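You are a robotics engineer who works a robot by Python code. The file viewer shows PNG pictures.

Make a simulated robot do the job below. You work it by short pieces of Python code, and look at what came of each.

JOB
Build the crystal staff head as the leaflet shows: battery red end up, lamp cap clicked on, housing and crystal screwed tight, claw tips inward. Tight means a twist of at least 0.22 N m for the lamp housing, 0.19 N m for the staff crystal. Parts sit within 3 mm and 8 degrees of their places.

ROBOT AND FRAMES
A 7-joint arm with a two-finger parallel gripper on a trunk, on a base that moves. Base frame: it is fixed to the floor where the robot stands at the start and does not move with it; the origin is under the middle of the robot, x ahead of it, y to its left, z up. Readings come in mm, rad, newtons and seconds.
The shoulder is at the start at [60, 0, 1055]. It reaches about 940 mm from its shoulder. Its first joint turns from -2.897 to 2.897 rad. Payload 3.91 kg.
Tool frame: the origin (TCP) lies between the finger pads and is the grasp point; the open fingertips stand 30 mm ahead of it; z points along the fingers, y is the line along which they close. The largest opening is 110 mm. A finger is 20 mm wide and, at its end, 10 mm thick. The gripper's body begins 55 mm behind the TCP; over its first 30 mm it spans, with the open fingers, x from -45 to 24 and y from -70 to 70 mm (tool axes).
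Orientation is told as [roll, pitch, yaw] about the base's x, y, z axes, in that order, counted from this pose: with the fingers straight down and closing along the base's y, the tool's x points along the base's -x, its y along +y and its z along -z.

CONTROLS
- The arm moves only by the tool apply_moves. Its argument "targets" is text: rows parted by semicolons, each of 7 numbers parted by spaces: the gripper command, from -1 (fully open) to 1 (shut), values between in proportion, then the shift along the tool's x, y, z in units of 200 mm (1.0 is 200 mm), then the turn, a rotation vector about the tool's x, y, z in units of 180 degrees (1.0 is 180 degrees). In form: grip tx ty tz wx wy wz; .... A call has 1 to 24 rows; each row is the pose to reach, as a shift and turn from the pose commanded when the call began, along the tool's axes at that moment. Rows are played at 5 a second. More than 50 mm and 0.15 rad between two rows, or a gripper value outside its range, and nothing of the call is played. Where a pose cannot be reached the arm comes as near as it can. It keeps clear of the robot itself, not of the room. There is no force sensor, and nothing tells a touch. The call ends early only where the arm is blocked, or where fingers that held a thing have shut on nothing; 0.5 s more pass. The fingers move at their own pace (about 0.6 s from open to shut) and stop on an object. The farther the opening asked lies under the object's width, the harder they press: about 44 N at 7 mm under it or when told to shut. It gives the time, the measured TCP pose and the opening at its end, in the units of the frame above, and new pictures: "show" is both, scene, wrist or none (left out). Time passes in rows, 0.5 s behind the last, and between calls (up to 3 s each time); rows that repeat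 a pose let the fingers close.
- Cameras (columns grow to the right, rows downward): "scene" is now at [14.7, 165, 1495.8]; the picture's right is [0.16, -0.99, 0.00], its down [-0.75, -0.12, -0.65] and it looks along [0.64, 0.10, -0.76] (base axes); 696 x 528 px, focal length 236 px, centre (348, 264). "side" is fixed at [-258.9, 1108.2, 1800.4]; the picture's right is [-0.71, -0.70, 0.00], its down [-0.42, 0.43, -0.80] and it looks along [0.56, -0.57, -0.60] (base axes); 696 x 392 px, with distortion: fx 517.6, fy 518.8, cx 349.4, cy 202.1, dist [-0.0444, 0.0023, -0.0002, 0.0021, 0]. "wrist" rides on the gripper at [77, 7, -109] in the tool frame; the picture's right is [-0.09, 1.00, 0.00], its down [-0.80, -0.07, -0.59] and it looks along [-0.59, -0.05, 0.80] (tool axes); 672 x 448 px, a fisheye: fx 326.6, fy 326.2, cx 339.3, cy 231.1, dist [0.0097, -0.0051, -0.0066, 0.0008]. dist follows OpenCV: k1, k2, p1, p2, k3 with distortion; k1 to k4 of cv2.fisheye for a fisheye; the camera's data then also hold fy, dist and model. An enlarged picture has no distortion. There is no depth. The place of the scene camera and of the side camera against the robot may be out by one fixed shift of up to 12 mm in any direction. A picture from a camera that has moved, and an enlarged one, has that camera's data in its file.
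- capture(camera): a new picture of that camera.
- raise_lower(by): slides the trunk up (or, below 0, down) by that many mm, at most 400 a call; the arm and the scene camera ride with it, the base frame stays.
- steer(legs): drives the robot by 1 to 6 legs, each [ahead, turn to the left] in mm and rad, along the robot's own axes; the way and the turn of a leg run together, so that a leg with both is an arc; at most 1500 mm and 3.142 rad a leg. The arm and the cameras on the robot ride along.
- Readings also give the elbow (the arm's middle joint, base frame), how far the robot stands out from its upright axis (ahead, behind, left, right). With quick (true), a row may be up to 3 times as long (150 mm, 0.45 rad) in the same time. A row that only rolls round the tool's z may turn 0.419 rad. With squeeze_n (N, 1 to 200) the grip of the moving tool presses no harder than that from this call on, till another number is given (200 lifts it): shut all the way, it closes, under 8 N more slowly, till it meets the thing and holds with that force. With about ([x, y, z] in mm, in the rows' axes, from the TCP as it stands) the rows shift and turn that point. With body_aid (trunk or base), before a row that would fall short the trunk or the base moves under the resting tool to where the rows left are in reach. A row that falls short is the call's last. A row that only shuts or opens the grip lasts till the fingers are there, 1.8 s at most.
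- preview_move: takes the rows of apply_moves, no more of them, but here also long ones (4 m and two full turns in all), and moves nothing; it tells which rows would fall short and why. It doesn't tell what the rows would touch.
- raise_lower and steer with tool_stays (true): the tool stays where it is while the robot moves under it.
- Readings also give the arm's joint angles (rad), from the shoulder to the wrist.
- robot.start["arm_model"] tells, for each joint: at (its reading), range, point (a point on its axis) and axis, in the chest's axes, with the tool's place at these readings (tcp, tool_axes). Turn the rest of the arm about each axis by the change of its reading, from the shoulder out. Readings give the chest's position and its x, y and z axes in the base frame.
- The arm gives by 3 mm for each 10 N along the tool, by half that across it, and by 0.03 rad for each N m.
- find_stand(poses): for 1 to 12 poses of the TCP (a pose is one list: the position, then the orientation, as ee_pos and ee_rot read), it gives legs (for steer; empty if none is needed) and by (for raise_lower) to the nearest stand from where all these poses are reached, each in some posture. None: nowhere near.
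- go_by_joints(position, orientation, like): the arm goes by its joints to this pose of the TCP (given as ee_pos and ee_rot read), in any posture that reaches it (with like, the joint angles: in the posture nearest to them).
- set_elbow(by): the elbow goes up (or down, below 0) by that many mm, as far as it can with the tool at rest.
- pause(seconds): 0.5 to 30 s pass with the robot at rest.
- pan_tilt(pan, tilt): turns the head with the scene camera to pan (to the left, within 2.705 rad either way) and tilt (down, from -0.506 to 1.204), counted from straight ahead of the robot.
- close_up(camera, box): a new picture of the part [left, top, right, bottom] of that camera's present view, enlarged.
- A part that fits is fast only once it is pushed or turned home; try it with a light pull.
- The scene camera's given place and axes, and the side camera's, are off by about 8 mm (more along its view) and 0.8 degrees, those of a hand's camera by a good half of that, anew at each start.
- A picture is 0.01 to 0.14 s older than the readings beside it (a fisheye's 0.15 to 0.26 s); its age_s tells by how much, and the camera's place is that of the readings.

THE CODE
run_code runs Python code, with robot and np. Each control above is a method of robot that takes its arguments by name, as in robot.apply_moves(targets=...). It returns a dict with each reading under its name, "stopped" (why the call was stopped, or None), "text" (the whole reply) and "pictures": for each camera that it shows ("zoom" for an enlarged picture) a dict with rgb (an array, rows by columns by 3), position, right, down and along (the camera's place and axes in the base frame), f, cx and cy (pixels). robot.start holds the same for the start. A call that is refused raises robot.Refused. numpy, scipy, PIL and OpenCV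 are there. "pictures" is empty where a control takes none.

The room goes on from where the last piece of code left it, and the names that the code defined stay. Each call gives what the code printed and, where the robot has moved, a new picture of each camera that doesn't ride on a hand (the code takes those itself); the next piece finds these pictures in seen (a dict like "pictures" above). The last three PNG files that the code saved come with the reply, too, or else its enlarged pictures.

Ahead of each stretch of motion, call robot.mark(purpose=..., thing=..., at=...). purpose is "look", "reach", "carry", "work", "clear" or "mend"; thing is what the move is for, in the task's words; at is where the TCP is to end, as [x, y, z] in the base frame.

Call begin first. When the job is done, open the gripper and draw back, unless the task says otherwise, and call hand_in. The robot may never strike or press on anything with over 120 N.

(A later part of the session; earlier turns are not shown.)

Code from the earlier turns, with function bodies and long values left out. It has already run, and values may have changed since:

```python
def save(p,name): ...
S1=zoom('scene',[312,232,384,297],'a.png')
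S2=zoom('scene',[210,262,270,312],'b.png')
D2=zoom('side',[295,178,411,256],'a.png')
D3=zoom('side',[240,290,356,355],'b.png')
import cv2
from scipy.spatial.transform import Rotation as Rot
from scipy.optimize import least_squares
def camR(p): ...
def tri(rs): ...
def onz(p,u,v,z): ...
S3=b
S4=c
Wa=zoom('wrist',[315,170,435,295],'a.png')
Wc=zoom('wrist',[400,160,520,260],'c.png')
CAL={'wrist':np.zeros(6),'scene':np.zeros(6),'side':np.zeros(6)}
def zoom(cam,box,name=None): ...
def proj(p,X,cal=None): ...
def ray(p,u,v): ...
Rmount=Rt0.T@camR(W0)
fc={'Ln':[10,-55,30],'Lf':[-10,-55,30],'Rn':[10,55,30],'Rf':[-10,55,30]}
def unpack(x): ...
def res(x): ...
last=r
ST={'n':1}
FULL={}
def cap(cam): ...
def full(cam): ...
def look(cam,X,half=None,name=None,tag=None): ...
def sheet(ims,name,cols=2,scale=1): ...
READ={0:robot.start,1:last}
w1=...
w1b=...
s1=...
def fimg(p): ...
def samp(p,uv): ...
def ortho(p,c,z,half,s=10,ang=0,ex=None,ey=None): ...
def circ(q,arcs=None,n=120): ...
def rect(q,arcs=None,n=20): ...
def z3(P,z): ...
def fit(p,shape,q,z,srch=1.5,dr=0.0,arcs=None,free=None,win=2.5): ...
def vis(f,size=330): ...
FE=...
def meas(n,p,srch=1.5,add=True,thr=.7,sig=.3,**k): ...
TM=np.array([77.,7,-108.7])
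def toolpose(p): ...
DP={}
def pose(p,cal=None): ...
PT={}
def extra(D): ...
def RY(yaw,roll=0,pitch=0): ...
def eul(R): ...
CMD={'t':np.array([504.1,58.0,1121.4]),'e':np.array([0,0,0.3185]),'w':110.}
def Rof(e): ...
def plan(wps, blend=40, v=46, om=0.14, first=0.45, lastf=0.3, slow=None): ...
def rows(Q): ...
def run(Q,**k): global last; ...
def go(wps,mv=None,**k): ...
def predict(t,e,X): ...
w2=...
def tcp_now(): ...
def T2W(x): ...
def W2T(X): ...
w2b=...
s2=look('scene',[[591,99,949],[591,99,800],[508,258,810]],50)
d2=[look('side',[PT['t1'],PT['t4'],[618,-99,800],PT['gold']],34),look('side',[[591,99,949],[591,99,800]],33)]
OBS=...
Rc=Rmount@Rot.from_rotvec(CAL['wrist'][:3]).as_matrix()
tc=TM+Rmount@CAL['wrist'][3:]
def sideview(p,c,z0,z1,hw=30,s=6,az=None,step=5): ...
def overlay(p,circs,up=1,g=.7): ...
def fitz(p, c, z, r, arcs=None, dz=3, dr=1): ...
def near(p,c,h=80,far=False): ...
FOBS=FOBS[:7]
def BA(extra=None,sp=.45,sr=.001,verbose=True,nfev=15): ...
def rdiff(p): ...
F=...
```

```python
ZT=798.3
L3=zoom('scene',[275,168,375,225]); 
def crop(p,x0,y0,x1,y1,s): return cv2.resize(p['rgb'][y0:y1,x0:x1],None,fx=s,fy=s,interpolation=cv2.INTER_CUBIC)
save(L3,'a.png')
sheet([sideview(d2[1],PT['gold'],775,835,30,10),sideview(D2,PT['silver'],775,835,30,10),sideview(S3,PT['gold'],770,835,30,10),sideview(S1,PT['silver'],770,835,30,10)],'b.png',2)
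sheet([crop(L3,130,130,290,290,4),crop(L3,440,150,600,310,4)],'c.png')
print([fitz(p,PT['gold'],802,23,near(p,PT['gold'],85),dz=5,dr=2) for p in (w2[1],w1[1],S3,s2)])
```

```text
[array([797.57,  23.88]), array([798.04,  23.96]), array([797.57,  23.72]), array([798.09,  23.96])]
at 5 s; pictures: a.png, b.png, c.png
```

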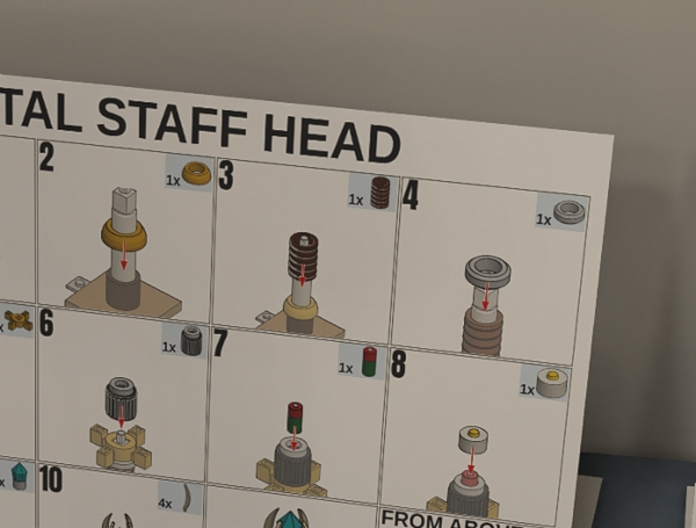

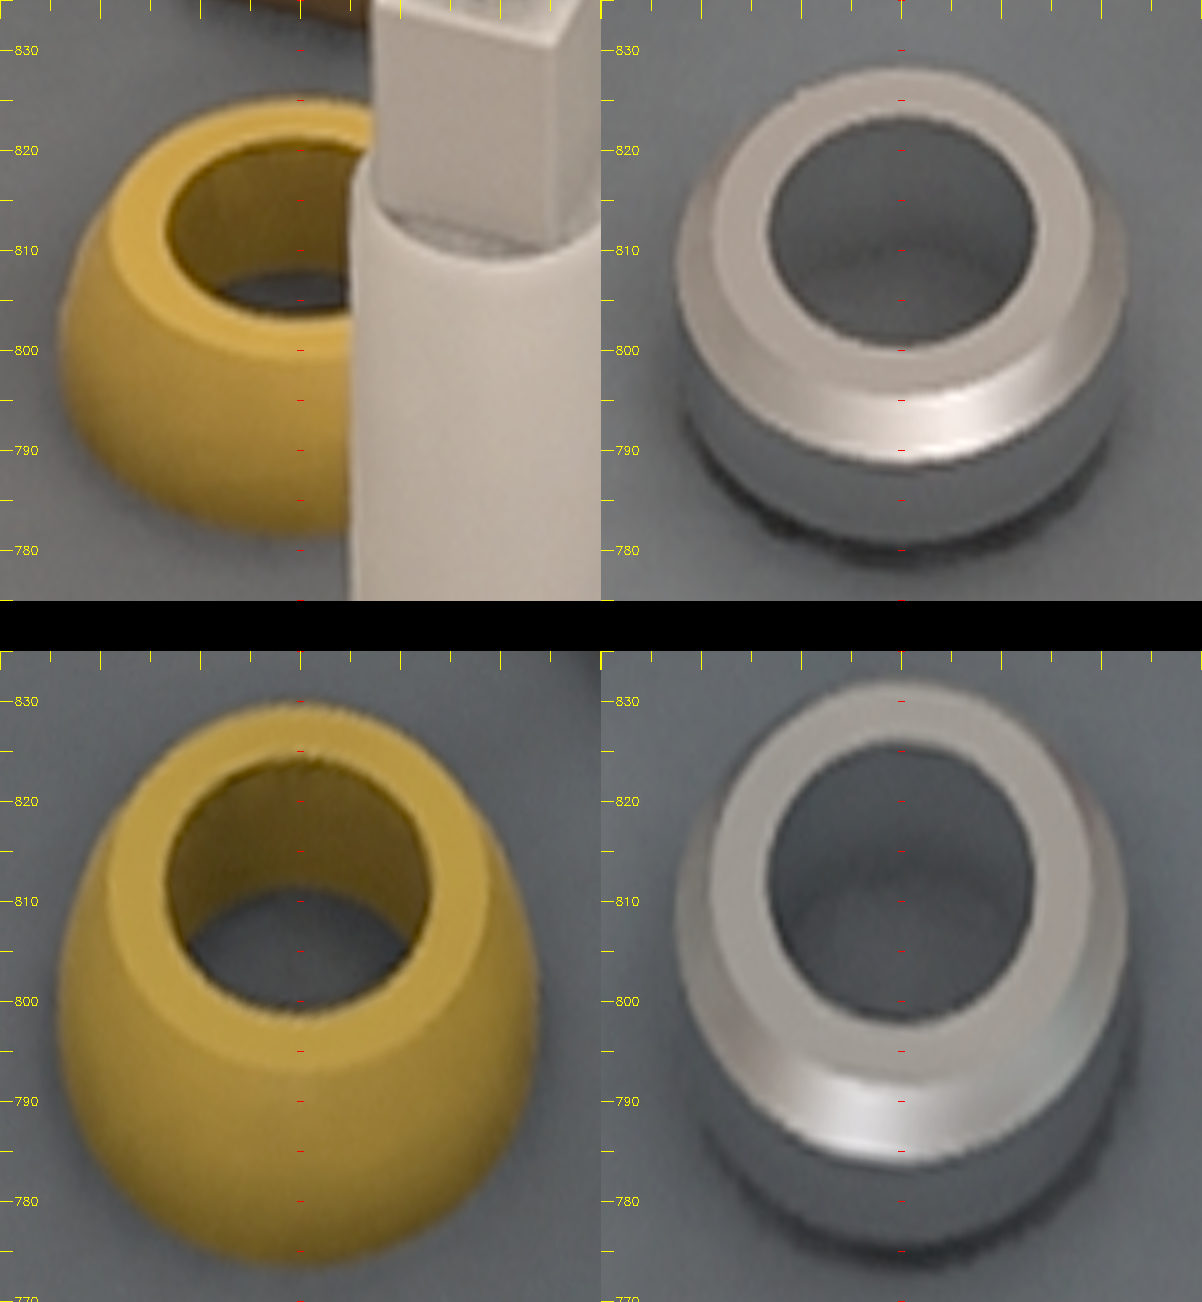

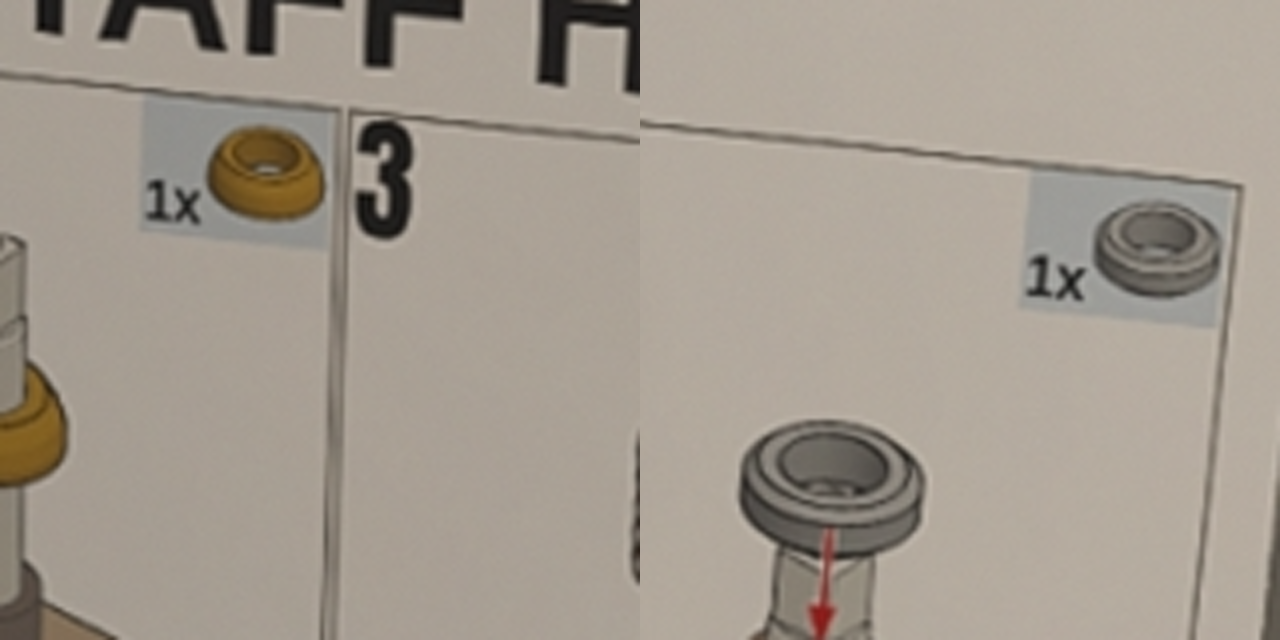

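```python
OBS[:]=[o for o in OBS if not(o[0]=='t4' and o[1] is s1[1])]
R,t=tcp_now(); OFF=t-CMD['t']; EOFF=eul(R)-CMD['e']; print(OFF,EOFF*1000)
g=PT['gold']
go([(np.array([g[0],g[1],840])-OFF,np.array([0,0,-1.22])-EOFF*.7,66)])
p=cap('wrist'); w3=[look('wrist',PT['gold'],60),look('wrist',[715,-68,820],60)]
sheet([p]+w3,'a.png'); f=meas('gold',w3[0],2)
print(toolpose(p)[1],eul(toolpose(p)[0])*1000)
```

```text
[ 2.2  -0.17 -0.9 ] [-1.6  -1.83 -0.33]
st 3 rows 6 t 6.3 pos [700.0, -0.3, 843.6] err [1.28 0.13 2.7 ] rot err mrad [ 2.88 -3.28  2.77] w 68.0 q [0.255, 0.742, -0.187, 1.791, 0.216, 0.625, 0.969] chest z 1055.8
gold wrist 3 [703.6   -1.93  13.75] 0.05 0.24 BAD
[698.84   0.06 843.15] [    4.15    -1.   -1218.74]
at 6 s; pictures: scene, side, a.png
```

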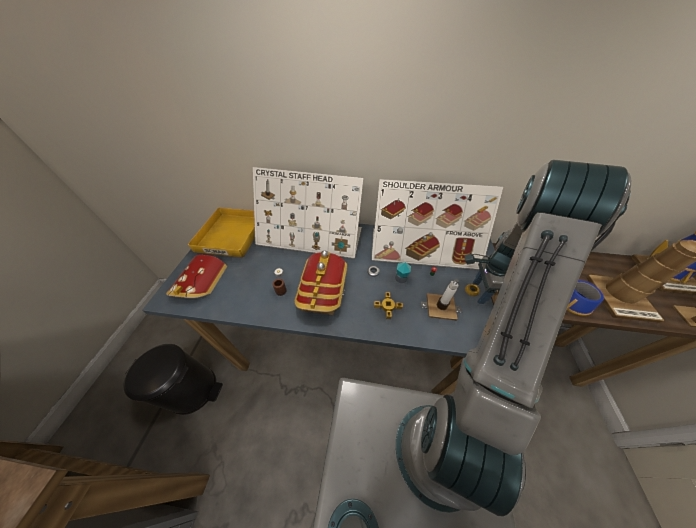

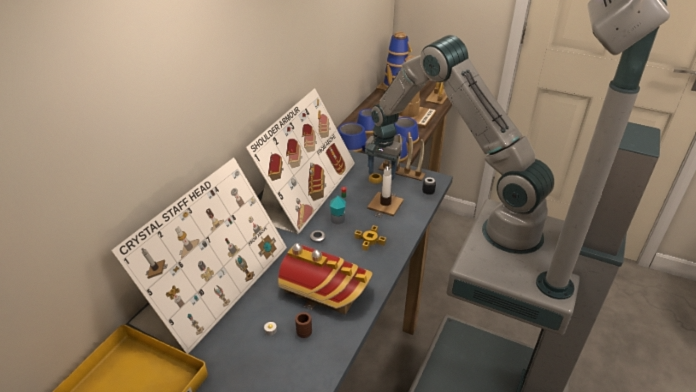

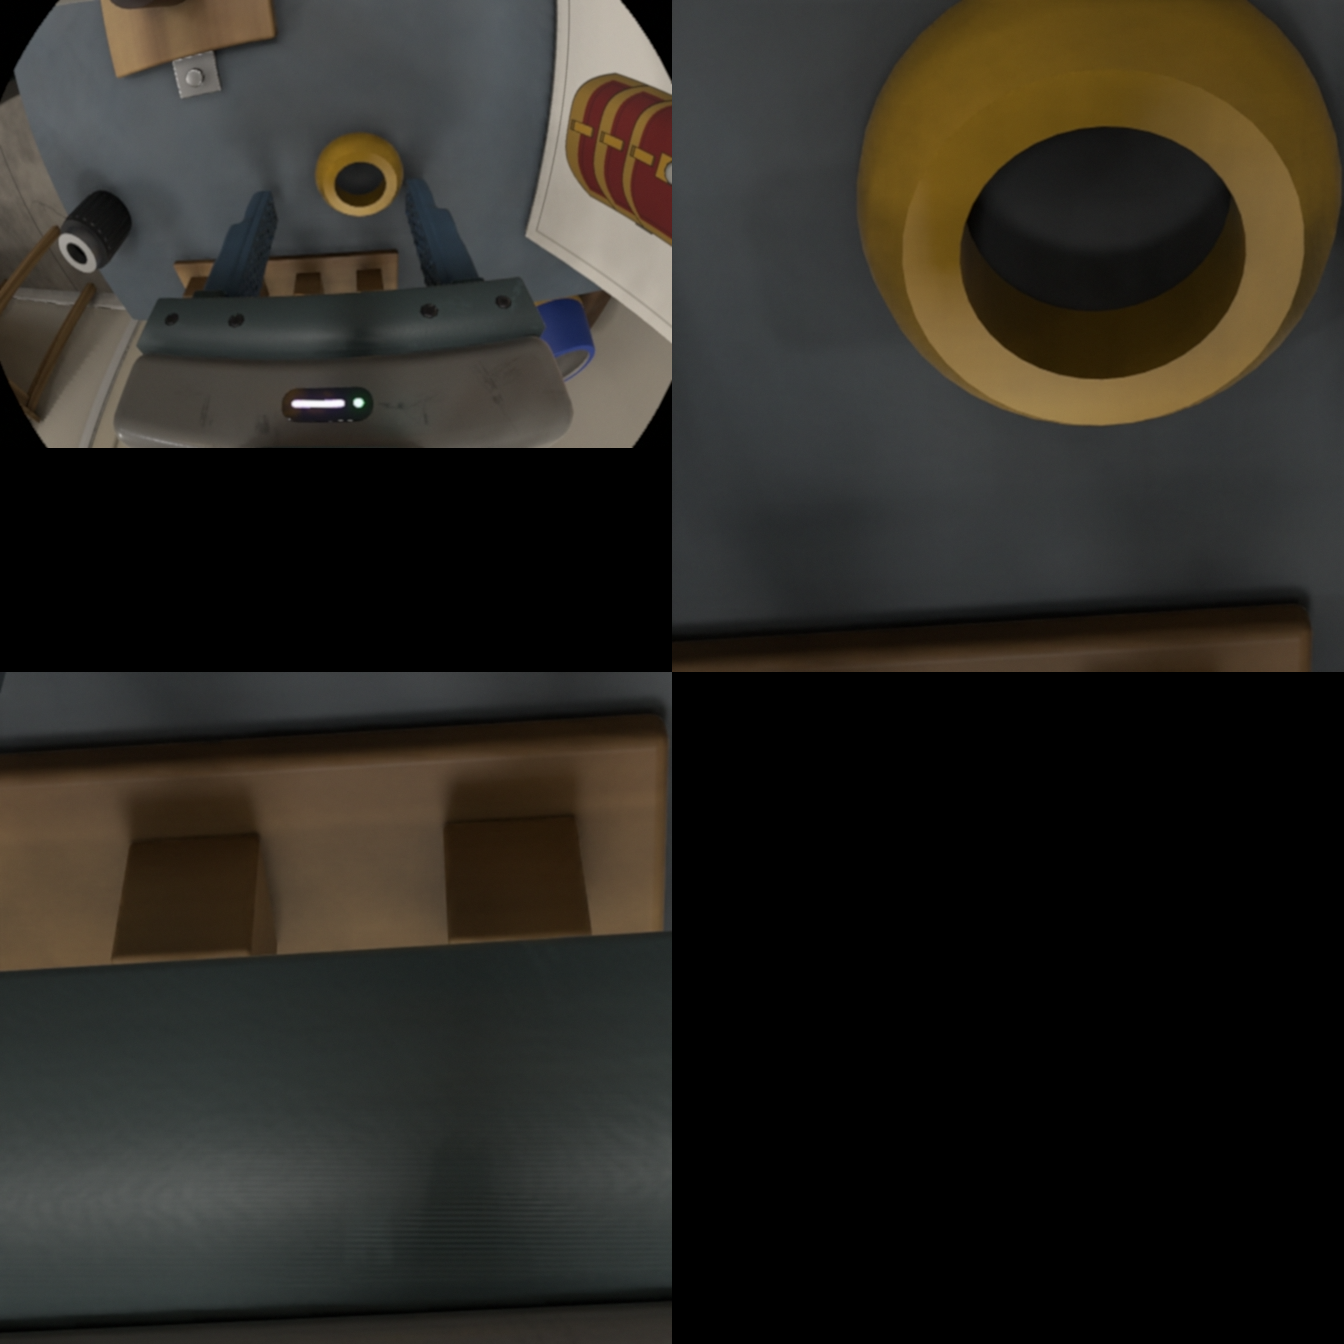

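```python
print(last['text'])
w3+=[look('wrist',PT['tabR'],50),look('wrist',PT['hous'],45),look('wrist',PT['lfr'],40)]
F=[meas('tabR',w3[2],5,add=False,arcs=[0,2,3],free=[0,1,2,3]),meas('hous',w3[3],5,add=False)]
print(onz(w3[0],431,252,812))
d3=[look('side',[[700,0,800],[700,0,1000]],45),look('side',[[700,0,810]],33)]
s3=[look('scene',[[700,0,800],[700,0,960]],44)]
sheet(d3+[d2[0],d2[1]],'a.png'); sheet(s3+[s1[0]],'b.png'); sheet([overlay(w3[2],[[*PT['tabR'],.345,23,20.6]]),overlay(w3[3],[[*PT['hous'],16]]),overlay(w3[4],[[*PT['lfr'],1]])],'c.png')
```

```text
time_s: 6.3
ee_pos: [700.0, -0.3, 843.6]
ee_rot: [0.004, -0.002, -1.217]
gripper_width: 68.0
joint angles: [0.255, 0.742, -0.187, 1.791, 0.216, 0.625, 0.969]
elbow: [468.7, 49.5, 1310.3]
joints allow a turn about the tool's z of: [2.618, -5.061]
trunk travel left (down, up): [-500.0, 110.0]
robot x, y, heading: [130.2, 16.5, 0.318]
stands out: [595.0, 250.0, 258.0, 258.0]
chest position: [127.3, 20.2, 1055.8]
chest axes: [[0.9493, 0.3142, 0.0007], [-0.3142, 0.9493, -0.0004], [-0.0008, 0.0001, 1.0]]
head pan, tilt: [0.162, 0.859]
tabR wrist 3 [613.68  46.58   0.35  22.98  20.6 ] 0.88 0.08 
hous wrist 3 [548.8  -55.77  15.33] 0.81 0.31 BAD
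[706.75  11.49 812.  ]
at 6 s; pictures: a.png, b.png, c.png
```

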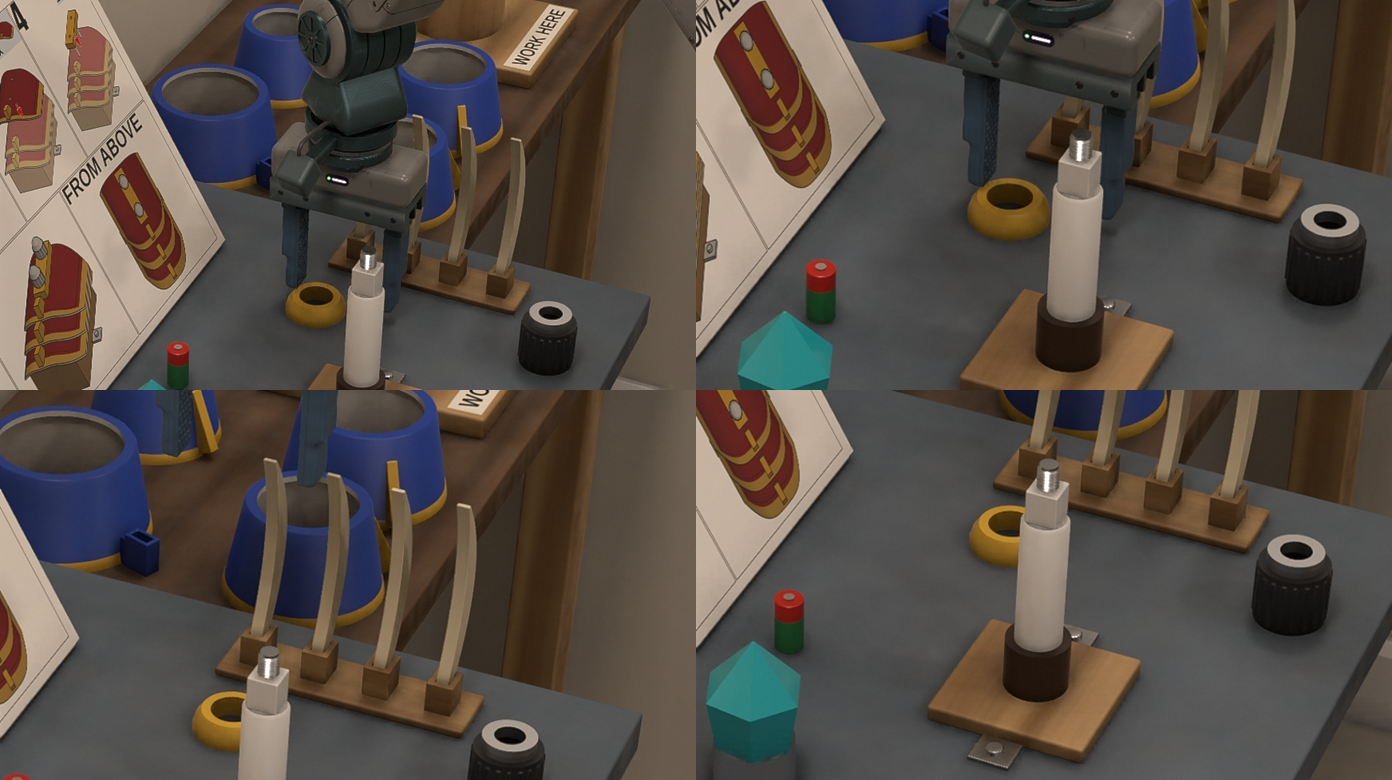

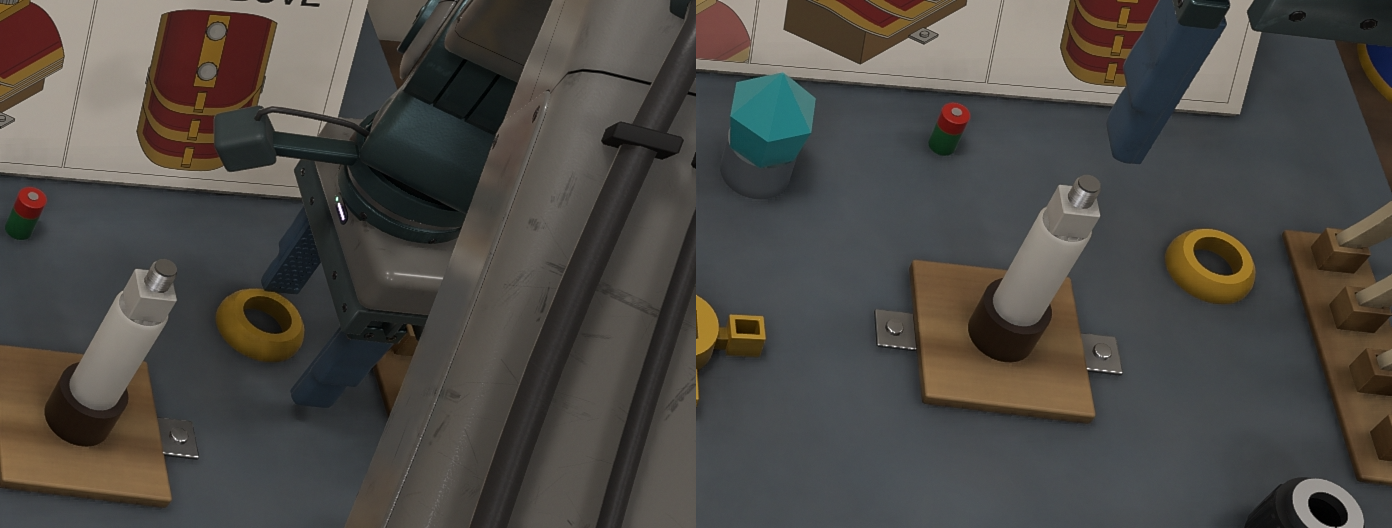

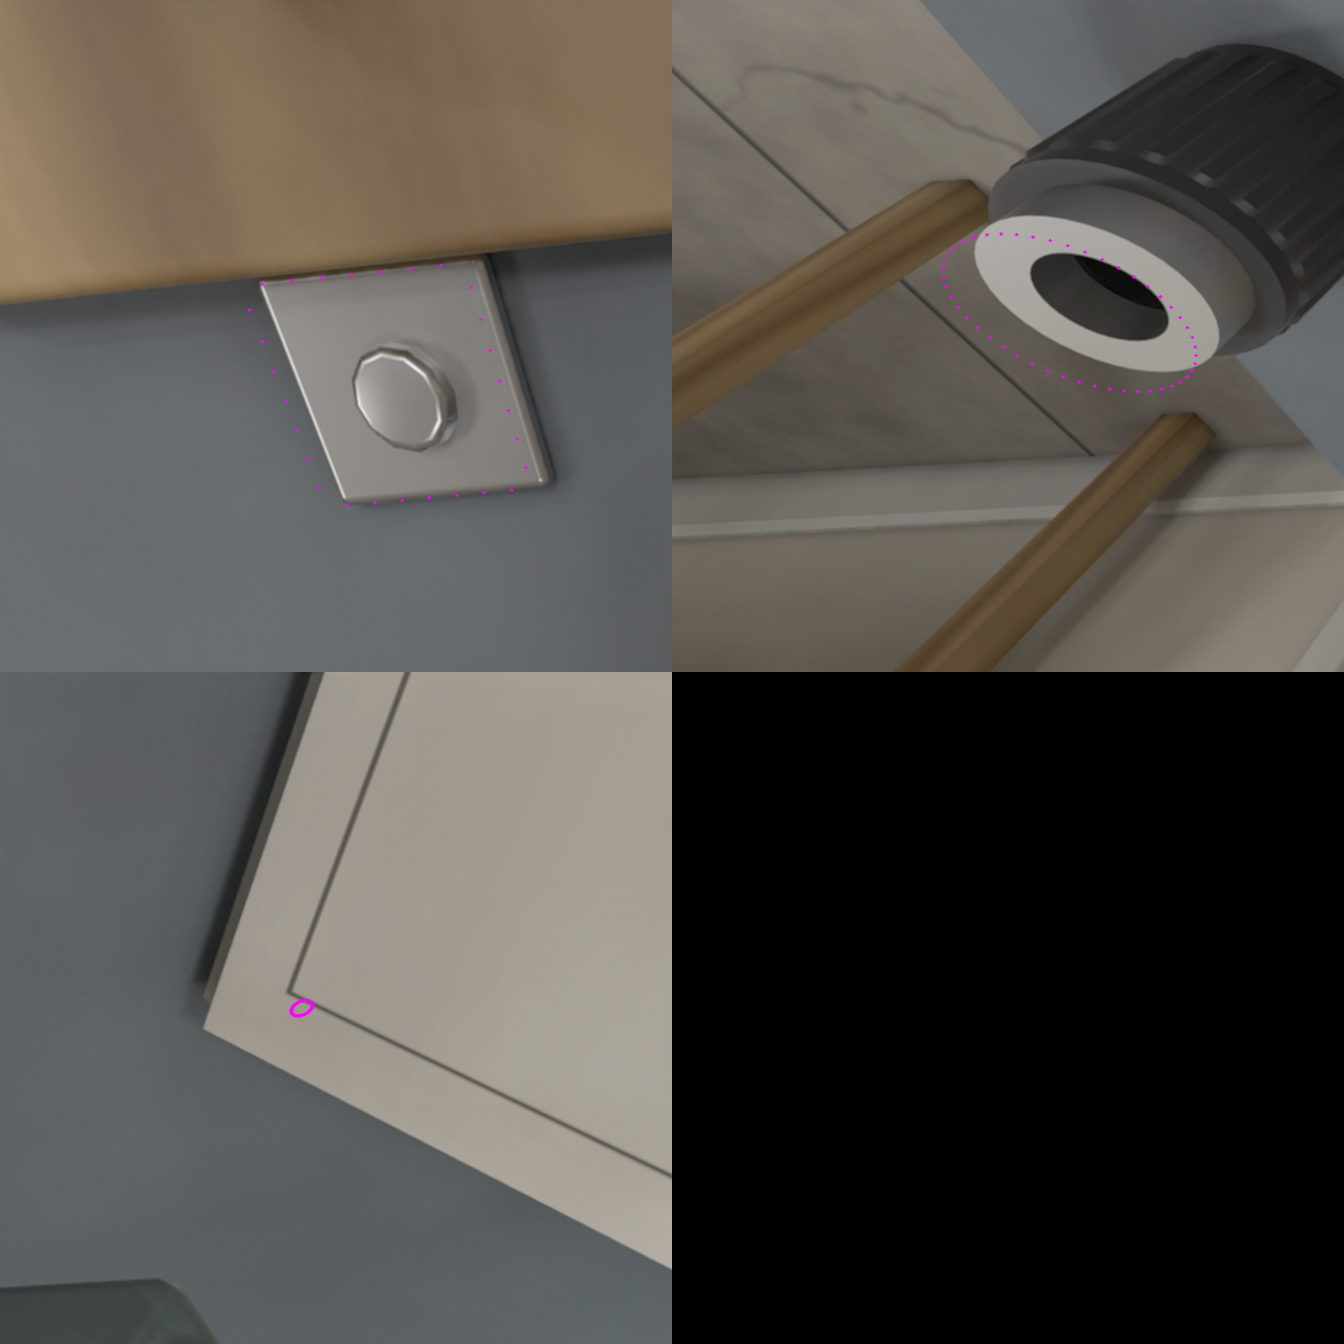

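```python
old=FULL[('wrist',3)]; p=cap('wrist'); print(p['position'],old['position'],p['age_s'],np.abs(p['rgb'].astype(float)-old['rgb']).mean())
print([ (z['position'],z['age_s']) for z in w3])
wz=look('wrist',[707,11,808],60)
c0=onz(w3[3],427,293,842.2); f=fit(w3[3],circ,[c0[0],c0[1],15.5],842.2,2,1); print(f['q'],f['inl'],f['mad']); uvh=f['uv']
fg1=fit(wz,circ,[706.7,11.5,13.2],811.93,2,.5); fg0=fit(w3[0],circ,[706.7,11.5,13.2],811.93,2,.5); print(fg1['q'],fg0['q'])
fs=fit(s3[0],circ,[706.7,11.5,13.35],811.93,4); fd=fit(d3[1],circ,[706.7,11.5,13.35],811.93,4); print(fs['q'],fs['inl'],fd['q'],fd['inl'])
ft=F[0]
meas('bat',s3[0],2,add=False); meas('bat',d3[1],2,add=False);meas('hous',d3[1],2,add=False)
ob=[(PT['hous'],w3[3],uvh),(PT['tabR'],w3[2],ft['uv']),(PT['lfr'],w3[4],np.array([289,320.]))]
def rr(x):
    c=dict(CAL); c['dp']={('wrist',3):x}
    return np.r_[np.concatenate([(proj(p,X,c)-uv)/2 for X,p,uv in ob]),x[:3]/.01]
s=least_squares(rr,np.zeros(6),x_scale='jac'); print(s.x[:3]*1000,s.x[3:],s.fun)
R,t=toolpose(p); pts=[t+R@np.array([a*9.5,b*34,29.8]) for a in(1,-1) for b in(1,-1)]
sheet([overlay(d3[1],[pts],2)[200:600,400:1000],overlay(s3[0],[pts],2)[450:900,350:950]],'a.png')
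```

```text
[678.4  74.7 951.8] [678.4  74.7 951.8] 0.175 1.3357570241638321
[(array([678.4,  74.7, 951.8]), 0.175), (array([678.4,  74.7, 951.8]), 0.175), (array([678.4,  74.7, 951.8]), 0.175), (array([678.4,  74.7, 951.8]), 0.175), (array([678.4,  74.7, 951.8]), 0.175)]
[548.87 -55.72  15.3 ] 0.9916666666666667 0.417091746588012
[706.92  10.78  13.23] [706.89  10.79  13.22]
[711.87  16.24  13.37] 1.0 [712.41  15.97  13.38] 1.0
bat scene 3 [718.79 162.03   3.1 ] 1.0 0.06 
bat side 3 [719.18 162.04   3.01] 1.0 0.05 
hous side 3 [543.62 -61.63  16.09] 1.0 0.06 
[-8.67  3.43  0.96] [-0.24  0.18  3.41] [-0.42 -0.37  0.16  0.5   0.12 -0.24 -0.87  0.34  0.1 ]
at 6 s; pictures: a.png
```

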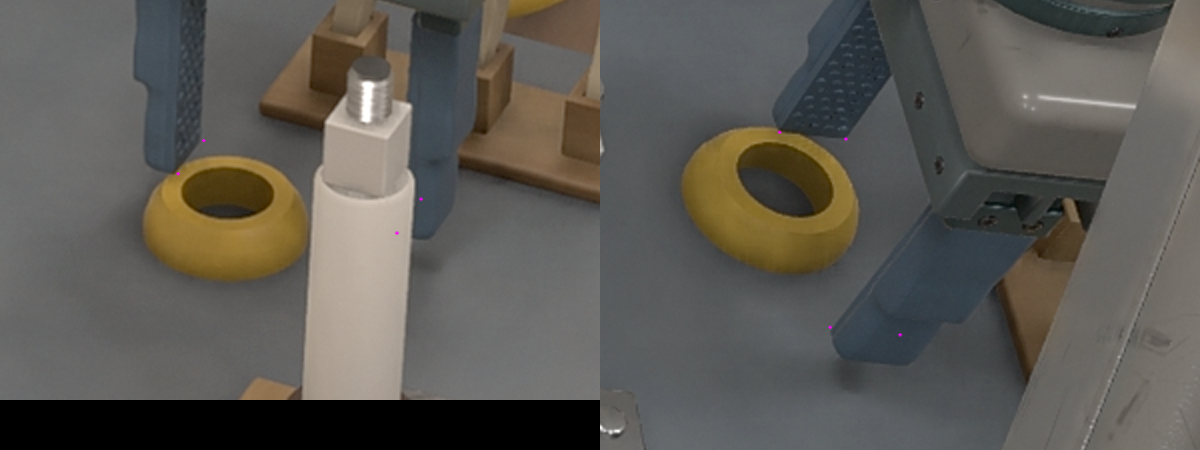

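```python
def wait(s=.5):
    global last
    r=robot.pause(seconds=s); last=r; ST['n']+=1; READ[ST['n']]=r
    print('st',ST['n'],'t',r['time_s'],'pos',r['ee_pos'],'err',np.array(r['ee_pos'])-CMD['t'],'rot err',((np.array(r['ee_rot'])-CMD['e']+np.pi)%(2*np.pi)-np.pi)*1000,'w',r['gripper_width'],'chest z',r['chest position'][2]); return r
wait()
p=cap('wrist'); print(toolpose(p)[1],eul(toolpose(p)[0])*1000)
w4=[look('wrist',[712,16,808],60),look('wrist',PT['tabR'],50),look('wrist',PT['hous'],45),look('wrist',PT['lfr'],40)]
s4=look('scene',[[700,0,800],[593,98,900]],44); d4=look('side',[[650,50,860]],33)
FE['gold2']=(circ,[712.1,16.1,13.35],811.93)
F=[meas('gold2',w4[0],4),meas('gold2',s4,4),meas('gold2',d4,4),meas('tabR',w4[1],2,arcs=[0,2,3],free=[0,1,2,3],sig=2),meas('hous',w4[2],3),meas('bat',s4),meas('bat',d4),meas('hous',d4)]
sheet([overlay(w4[0],[[712.1,16.1,811.93,13.35]]),overlay(w4[1],[[*PT['tabR'],.345,23,20.6]]),overlay(w4[2],[[*PT['hous'],16]]),overlay(w4[3],[[*PT['lfr'],1]])],'a.png')
```

```text
st 4 t 6.8 pos [700.0, -0.4, 843.4] err [1.28 0.03 2.5 ] rot err [ 5.88 -0.28  3.77] w 67.8 chest z 1055.6
[697.39   0.53 842.81] [    6.17     0.58 -1217.45]
gold2 wrist 4 [709.91  16.48  13.43] 1.0 0.16 
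gold2 scene 4 [712.07  16.33  13.34] 1.0 0.07 
gold2 side 4 [712.54  15.96  13.37] 1.0 0.06 
tabR wrist 4 [609.93  44.77   0.35  22.75  20.6 ] 0.93 0.05 
hous wrist 4 [542.23 -60.19  15.91] 1.0 0.12 
bat scene 4 [718.92 162.1    3.08] 1.0 0.04 
bat side 4 [719.15 162.04   3.  ] 1.0 0.05 
hous side 4 [543.65 -61.61  16.09] 1.0 0.05
at 7 s; pictures: scene, side, a.png
```

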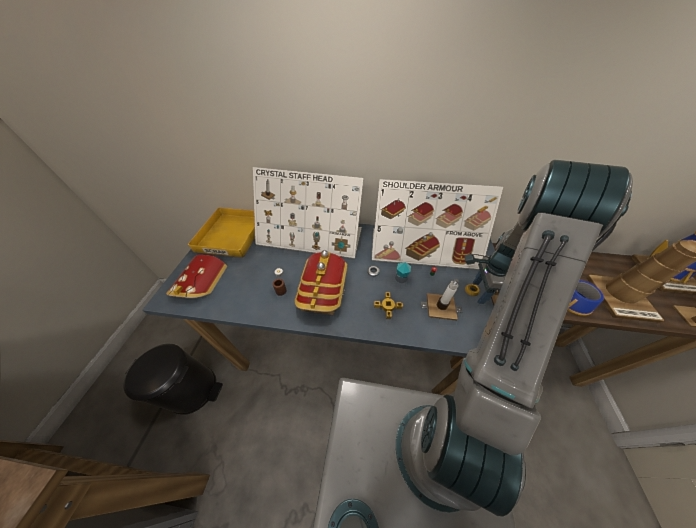

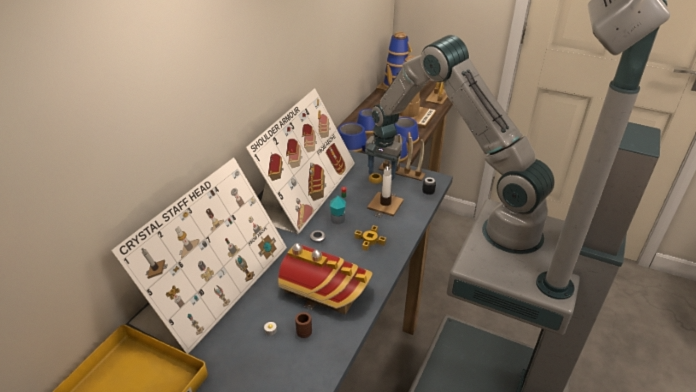

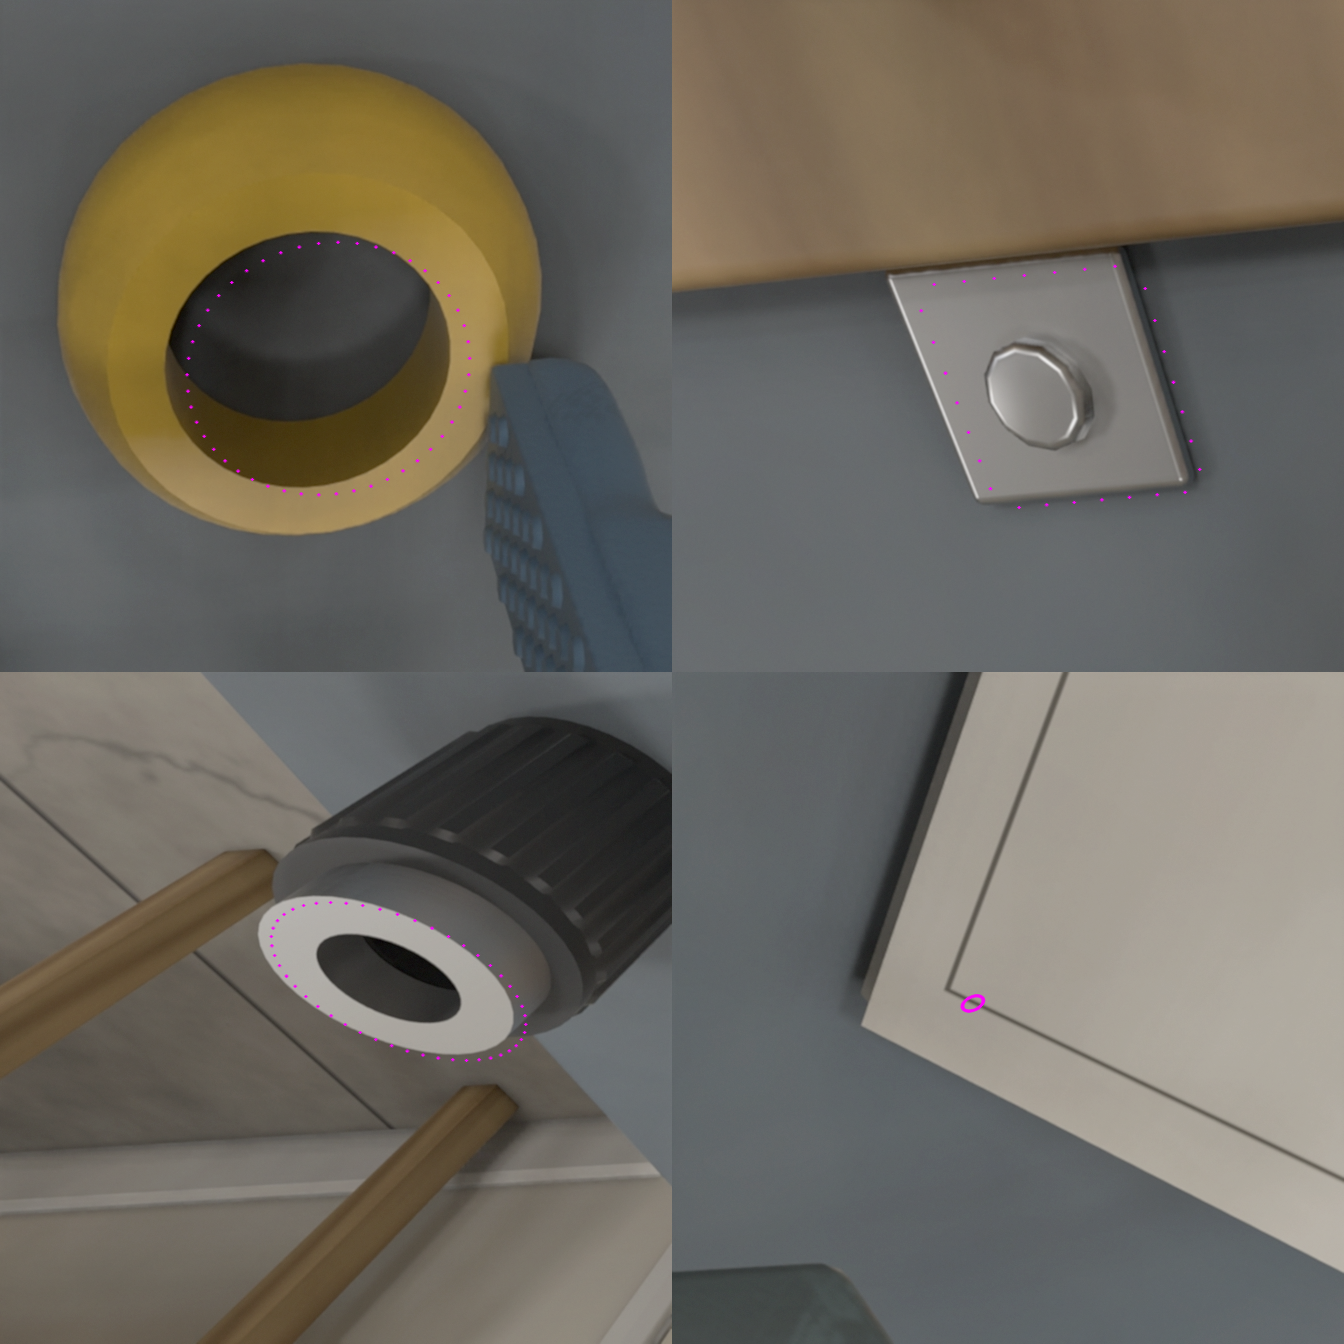

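```python
for s_ in (1,2,3,4):
    p=FULL[('wrist',s_)]; d=rdiff(p); print(s_,p['position'],d[:3]*1000,d[3:],[FULL[k]['position'] for k in FULL if k==('scene',s_)])
print(rdiff(Wa)*[1000,1000,1000,1,1,1])
OBS+=[('lfr',w4[3],275.5,317.5,.7)]
import inspect
_rdiff=rdiff
WREAD=np.array([.5]*3+[.85]*3)
def rdiff(p): return 2*WREAD*_rdiff(p)
def extra(D):
    r=[(D[a][2]-D[b][2])/.1 for a,b in(('sN','sF'),('sL','sR'),('sN','sL'),('gold','gold2'),('tabL','tabR'))]+[(D[a][2]-D[b][2])/.4 for a,b in(('t1','t2'),('t2','t3'),('t3','t4'),('t1','t4'))]
    return r
BA(extra,sp=.6,sr=.0015)
R,t=tcp_now(); print(t,eul(R)*1000,t-CMD['t'],W2T(PT['gold2']))
```

```text
1 [ 430.2   39.8 1230.4] [-0.06 -1.73 -1.17] [-1.22  0.68 -0.07] [array([  90.3,  181.8, 1495.8])]
2 [ 684.9   74.6 1117.5] [-2.02 -0.15  1.46] [-0.97 -0.79  0.11] [array([  89.9,  181.5, 1495.9])]
3 [678.4  74.7 951.8] [-0.99 -0.21  1.74] [ 1.16 -0.36  0.45] [array([  88.7,  181.7, 1496. ])]
4 [676.7  74.9 951.6] [ 0.68 -0.63  1.45] [ 2.61 -0.93  0.59] [array([  88.9,  181.6, 1495.9])]
[-0.1 -1.  -0.9 -0.1 -0.   0.3]
wrist [-0.26 -0.36  0.04] cam in tool [  87.72    8.5  -114.01] sd [0.25 0.29 0.67] fg [ 9.5   0.23 29.82] cost 89.6 169
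('scene', 0) [ 0.03  0.42 -0.01] [-0.6   0.66  0.24]
('scene', 1) [ 0.11 -0.14  0.12] [ 0.34 -0.27 -0.14]
('scene', 2) [ 0.11 -0.04 -0.05] [ 0.37 -0.13 -0.09]
('scene', 4) [-0.13 -0.21 -0.03] [ 0.05 -0.03  0.  ]
('wrist', 0) [-0.01  0.35 -1.21] [-0.25 -0.39  0.15]
('wrist', 1) [-0.39 -1.77 -0.06] [-0.82  0.34 -0.33]
('wrist', 2) [-1.11 -0.39  1.7 ] [-0.87 -0.55  0.23]
('wrist', 4) [ 0.49 -0.38 -0.18] [ 2.13 -0.4   0.71]
bat [719.19 161.62 832.04] [0.52 0.45 0.79]
cap [451.77 672.63 814.01] [1.11 1.09 1.12]
cross [509.59 258.24 818.54] [0.55 0.53 0.79]
ctip [645.44 258.88 890.89] [0.74 0.56 0.91]
gold [700.71  -0.89 811.89] [0.35 0.38 0.73]
gold2 [712.29  15.78 811.9 ] [0.37 0.4  0.74]
hous [543.17 -61.32 842.29] [0.31 0.31 0.66]
leafc [676.78 390.72 803.47] [0.9  0.75 1.03]
lfr [829.32   9.5  808.67] [0.61 0.54 0.89]
sF [543.27 273.43 818.16] [0.57 0.54 0.79]
sL [494.37 291.99 818.18] [0.59 0.58 0.79]
sN [475.81 243.06 818.2 ] [0.54 0.52 0.78]
sR [524.72 224.51 818.17] [0.51 0.48 0.78]
silver [624.45 361.72 812.23] [0.71 0.63 0.87]
sleeve [391.89 616.74 849.11] [1.03 1.05 1.06]
stud [592.61  98.1  949.49] [0.48 0.33 0.8 ]
t1 [736.11 -63.51 942.77] [0.4  0.5  0.72]
t2 [698.65 -77.28 942.56] [0.36 0.5  0.72]
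t3 [660.34 -90.78 942.68] [0.49 0.43 0.74]
t4 [ 622.76 -104.1   942.76] [0.46 0.42 0.74]
tabL [573.56 150.93 800.57] [0.45 0.43 0.71]
tabR [611.65  45.15 800.58] [0.36 0.35 0.7 ]
outlier tabR wrist 4 [ 0.05 -7.09]
[699.52   0.12 843.53] [    6.7      0.91 -1217.62] [0.8  0.55 2.62] [10.24 17.18 31.76]
at 7 s; pictures: none, as the robot has not moved
```

```python
def soft(Q,n=2):
    # ease out: the last step is spread so that the hand is settled when pictures are taken
    Q=np.array(Q); a=Q[-2] if len(Q)>1 else np.r_[CMD['t'],CMD['e'],CMD['w']]; b=Q[-1]
    T=np.array([a+(b-a)*f for f in ([.8,.99,1] if n==2 else [.9,1])]); T[:,6]=b[6]
    return np.r_[Q[:-1],T]
def go(wps,mv=None,ease=2,**k):
    Q=plan(wps,**k)
    return run(soft(Q,ease) if ease else Q,**(mv or {}))
g=PT['gold2']; robot.mark(purpose='reach',thing='gold ring',at=[float(g[0]),float(g[1]),830])
o=np.array([1.,.3,0]); e=np.array([-.001,.001,-1.221])
go([(CMD['t']+[3,4,4],None,None),(np.array([g[0],g[1],844])-o,e,66),(np.array([g[0],g[1],829.3])-o,e,66)],blend=5,v=12)
p=cap('wrist'); print(_rdiff(p)*[1000,1000,1000,1,1,1])
w5=[look('wrist',[712,16,808],60),look('wrist',PT['tabR'],50),look('wrist',PT['hous'],45),look('wrist',PT['lfr'],40)]
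F=[meas('gold2',w5[0],4),meas('tabR',w5[1],3,arcs=[0,2,3],free=[0,1,2,3],sig=4),meas('hous',w5[2],4)]
sheet([overlay(w5[0],[[*g,13.35]]),p,overlay(w5[2],[[*PT['hous'],16]]),overlay(w5[3],[[*PT['lfr'],1]])],'a.png')
```

```text
st 5 rows 8 t 8.6 pos [711.8, 16.7, 829.3] err [0.51 1.22 0.  ] rot err mrad [ 1. -3.  4.] w 68.1 q [0.225, 0.789, -0.187, 1.744, 0.222, 0.63, 1.0] chest z 1054.8
[ 0.91 -1.46  1.21 -0.54 -0.62 -1.09]
gold2 wrist 5 [715.18  19.38  13.57] 1.0 0.06 
tabR wrist 5 [611.18  46.22   0.35  22.96  20.6 ] 1.0 0.03 
hous wrist 5 [542.93 -60.92  16.1 ] 1.0 0.12
at 9 s; pictures: scene, side, a.png
```

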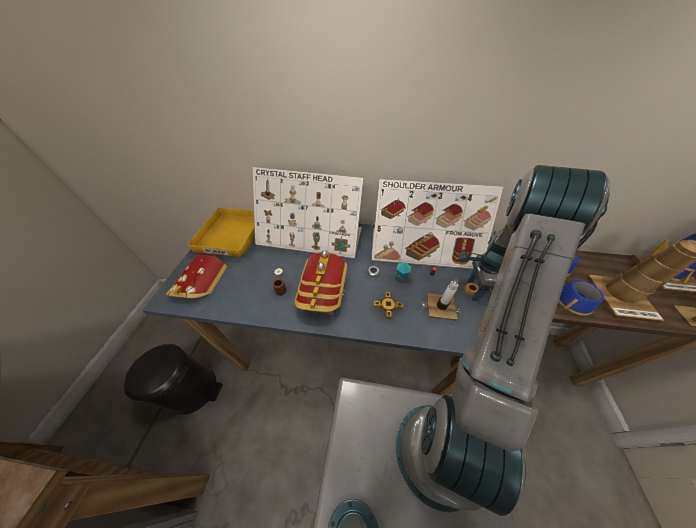

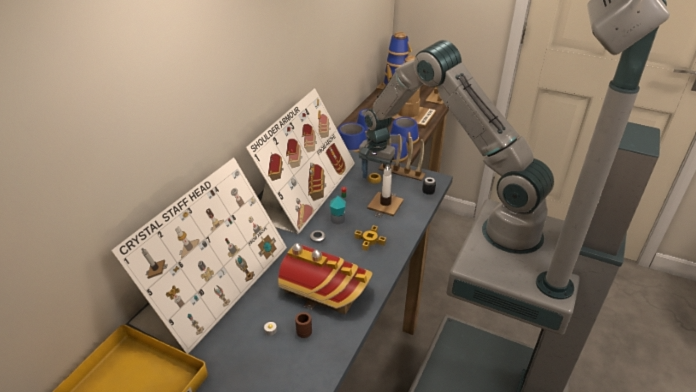

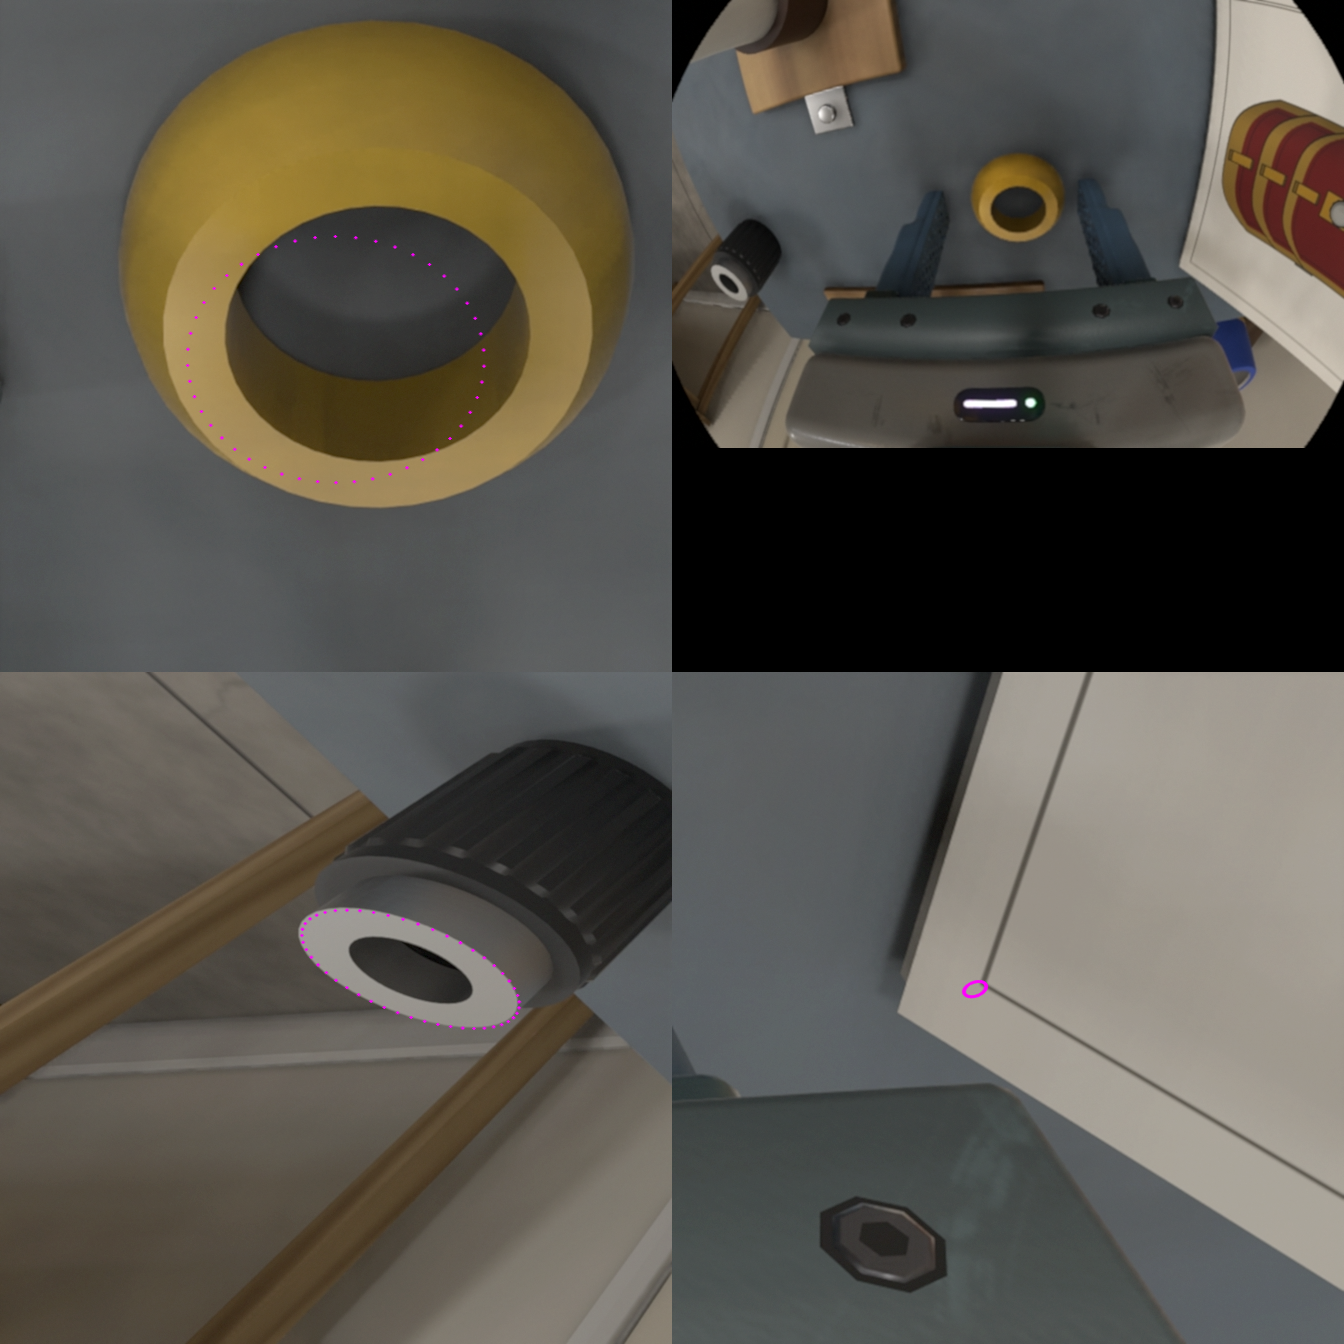

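```python
OBS[:]=[o for o in OBS if not(o[0]=='gold2' and o[1] is w5[0])]
OBS+=[('lfr',w5[3],313,313.5,.7)]
FE['gold3']=(circ,[715.2,19,13.45],811.9)
s5=look('scene',[[700,0,800],[593,98,900]],44); d5=look('side',[[650,50,860]],33)
F=[meas('gold3',w5[0],2),meas('gold3',s5,2),meas('gold3',d5,2),meas('bat',s5),meas('bat',d5),meas('hous',d5)]
def extra(D):
    r=[(D[a][2]-D[b][2])/.1 for a,b in(('sN','sF'),('sL','sR'),('sN','sL'),('gold','gold3'),('tabL','tabR'))]+[(D[a][2]-D[b][2])/.4 for a,b in(('t1','t2'),('t2','t3'),('t3','t4'),('t1','t4'))]
    return r
BA(extra,sp=.6,sr=.0015,verbose=['gold','gold2','gold3','stud','hous'])
R,t=tcp_now(); print(t,eul(R)*1000,t-CMD['t'],W2T(PT['gold3']))
meas('gold3',w5[0],1,add=False)
pts=[t+R@np.array([a*9.5,b*34,29.8]) for a in(1,-1) for b in(1,-1)]
sheet([overlay(d5,[pts],2)[100:600,300:900],overlay(s5,[pts],2)[300:800,500:1100]],'a.png')
```

```text
gold3 wrist 5 [715.18  19.39  13.57] 1.0 0.06 
gold3 scene 5 [714.64  18.73  13.35] 1.0 0.04 
gold3 side 5 [715.08  18.63  13.39] 1.0 0.04 
bat scene 5 [718.71 161.72   3.11] 1.0 0.06 
bat side 5 [719.09 161.73   3.  ] 1.0 0.05 
hous side 5 [543.17 -61.53  16.08] 1.0 0.04 
wrist [-0.25 -0.36  0.02] cam in tool [  87.69    8.52 -114.05] sd [0.24 0.29 0.66] fg [ 9.5   0.23 29.82] cost 96.5 184
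('scene', 5) [ 0.24 -0.21 -0.26] [ 0.07 -0.02 -0.01]
('wrist', 0) [ 0.1   0.32 -1.07] [-0.32 -0.42  0.16]
('wrist', 1) [-0.23 -1.67  0.09] [-0.88  0.42 -0.39]
('wrist', 2) [-0.95 -0.47  1.88] [-0.89 -0.48  0.07]
('wrist', 4) [ 0.66 -0.7  -0.09] [ 2.1  -0.27  0.55]
('wrist', 5) [ 0.   -0.05  0.12] [-0.28 -0.79 -0.56]
gold [700.66  -0.76 811.66] [0.3  0.35 0.69]
gold2 [712.3   15.87 811.61] [0.33 0.4  0.75]
gold3 [714.85  18.82 811.68] [0.31 0.38 0.69]
hous [543.12 -61.3  842.07] [0.29 0.3  0.62]
stud [592.55  98.23 949.28] [0.46 0.31 0.78]
outlier tabR wrist 4 [-0.46 -7.28]
[712.06  16.53 829.84] [   -1.63    -2.36 -1218.09] [0.78 1.05 0.54] [ 1.23  3.44 18.14]
gold3 wrist 5 [714.85  18.82  13.53] 1.0 0.07
at 9 s; pictures: a.png
```

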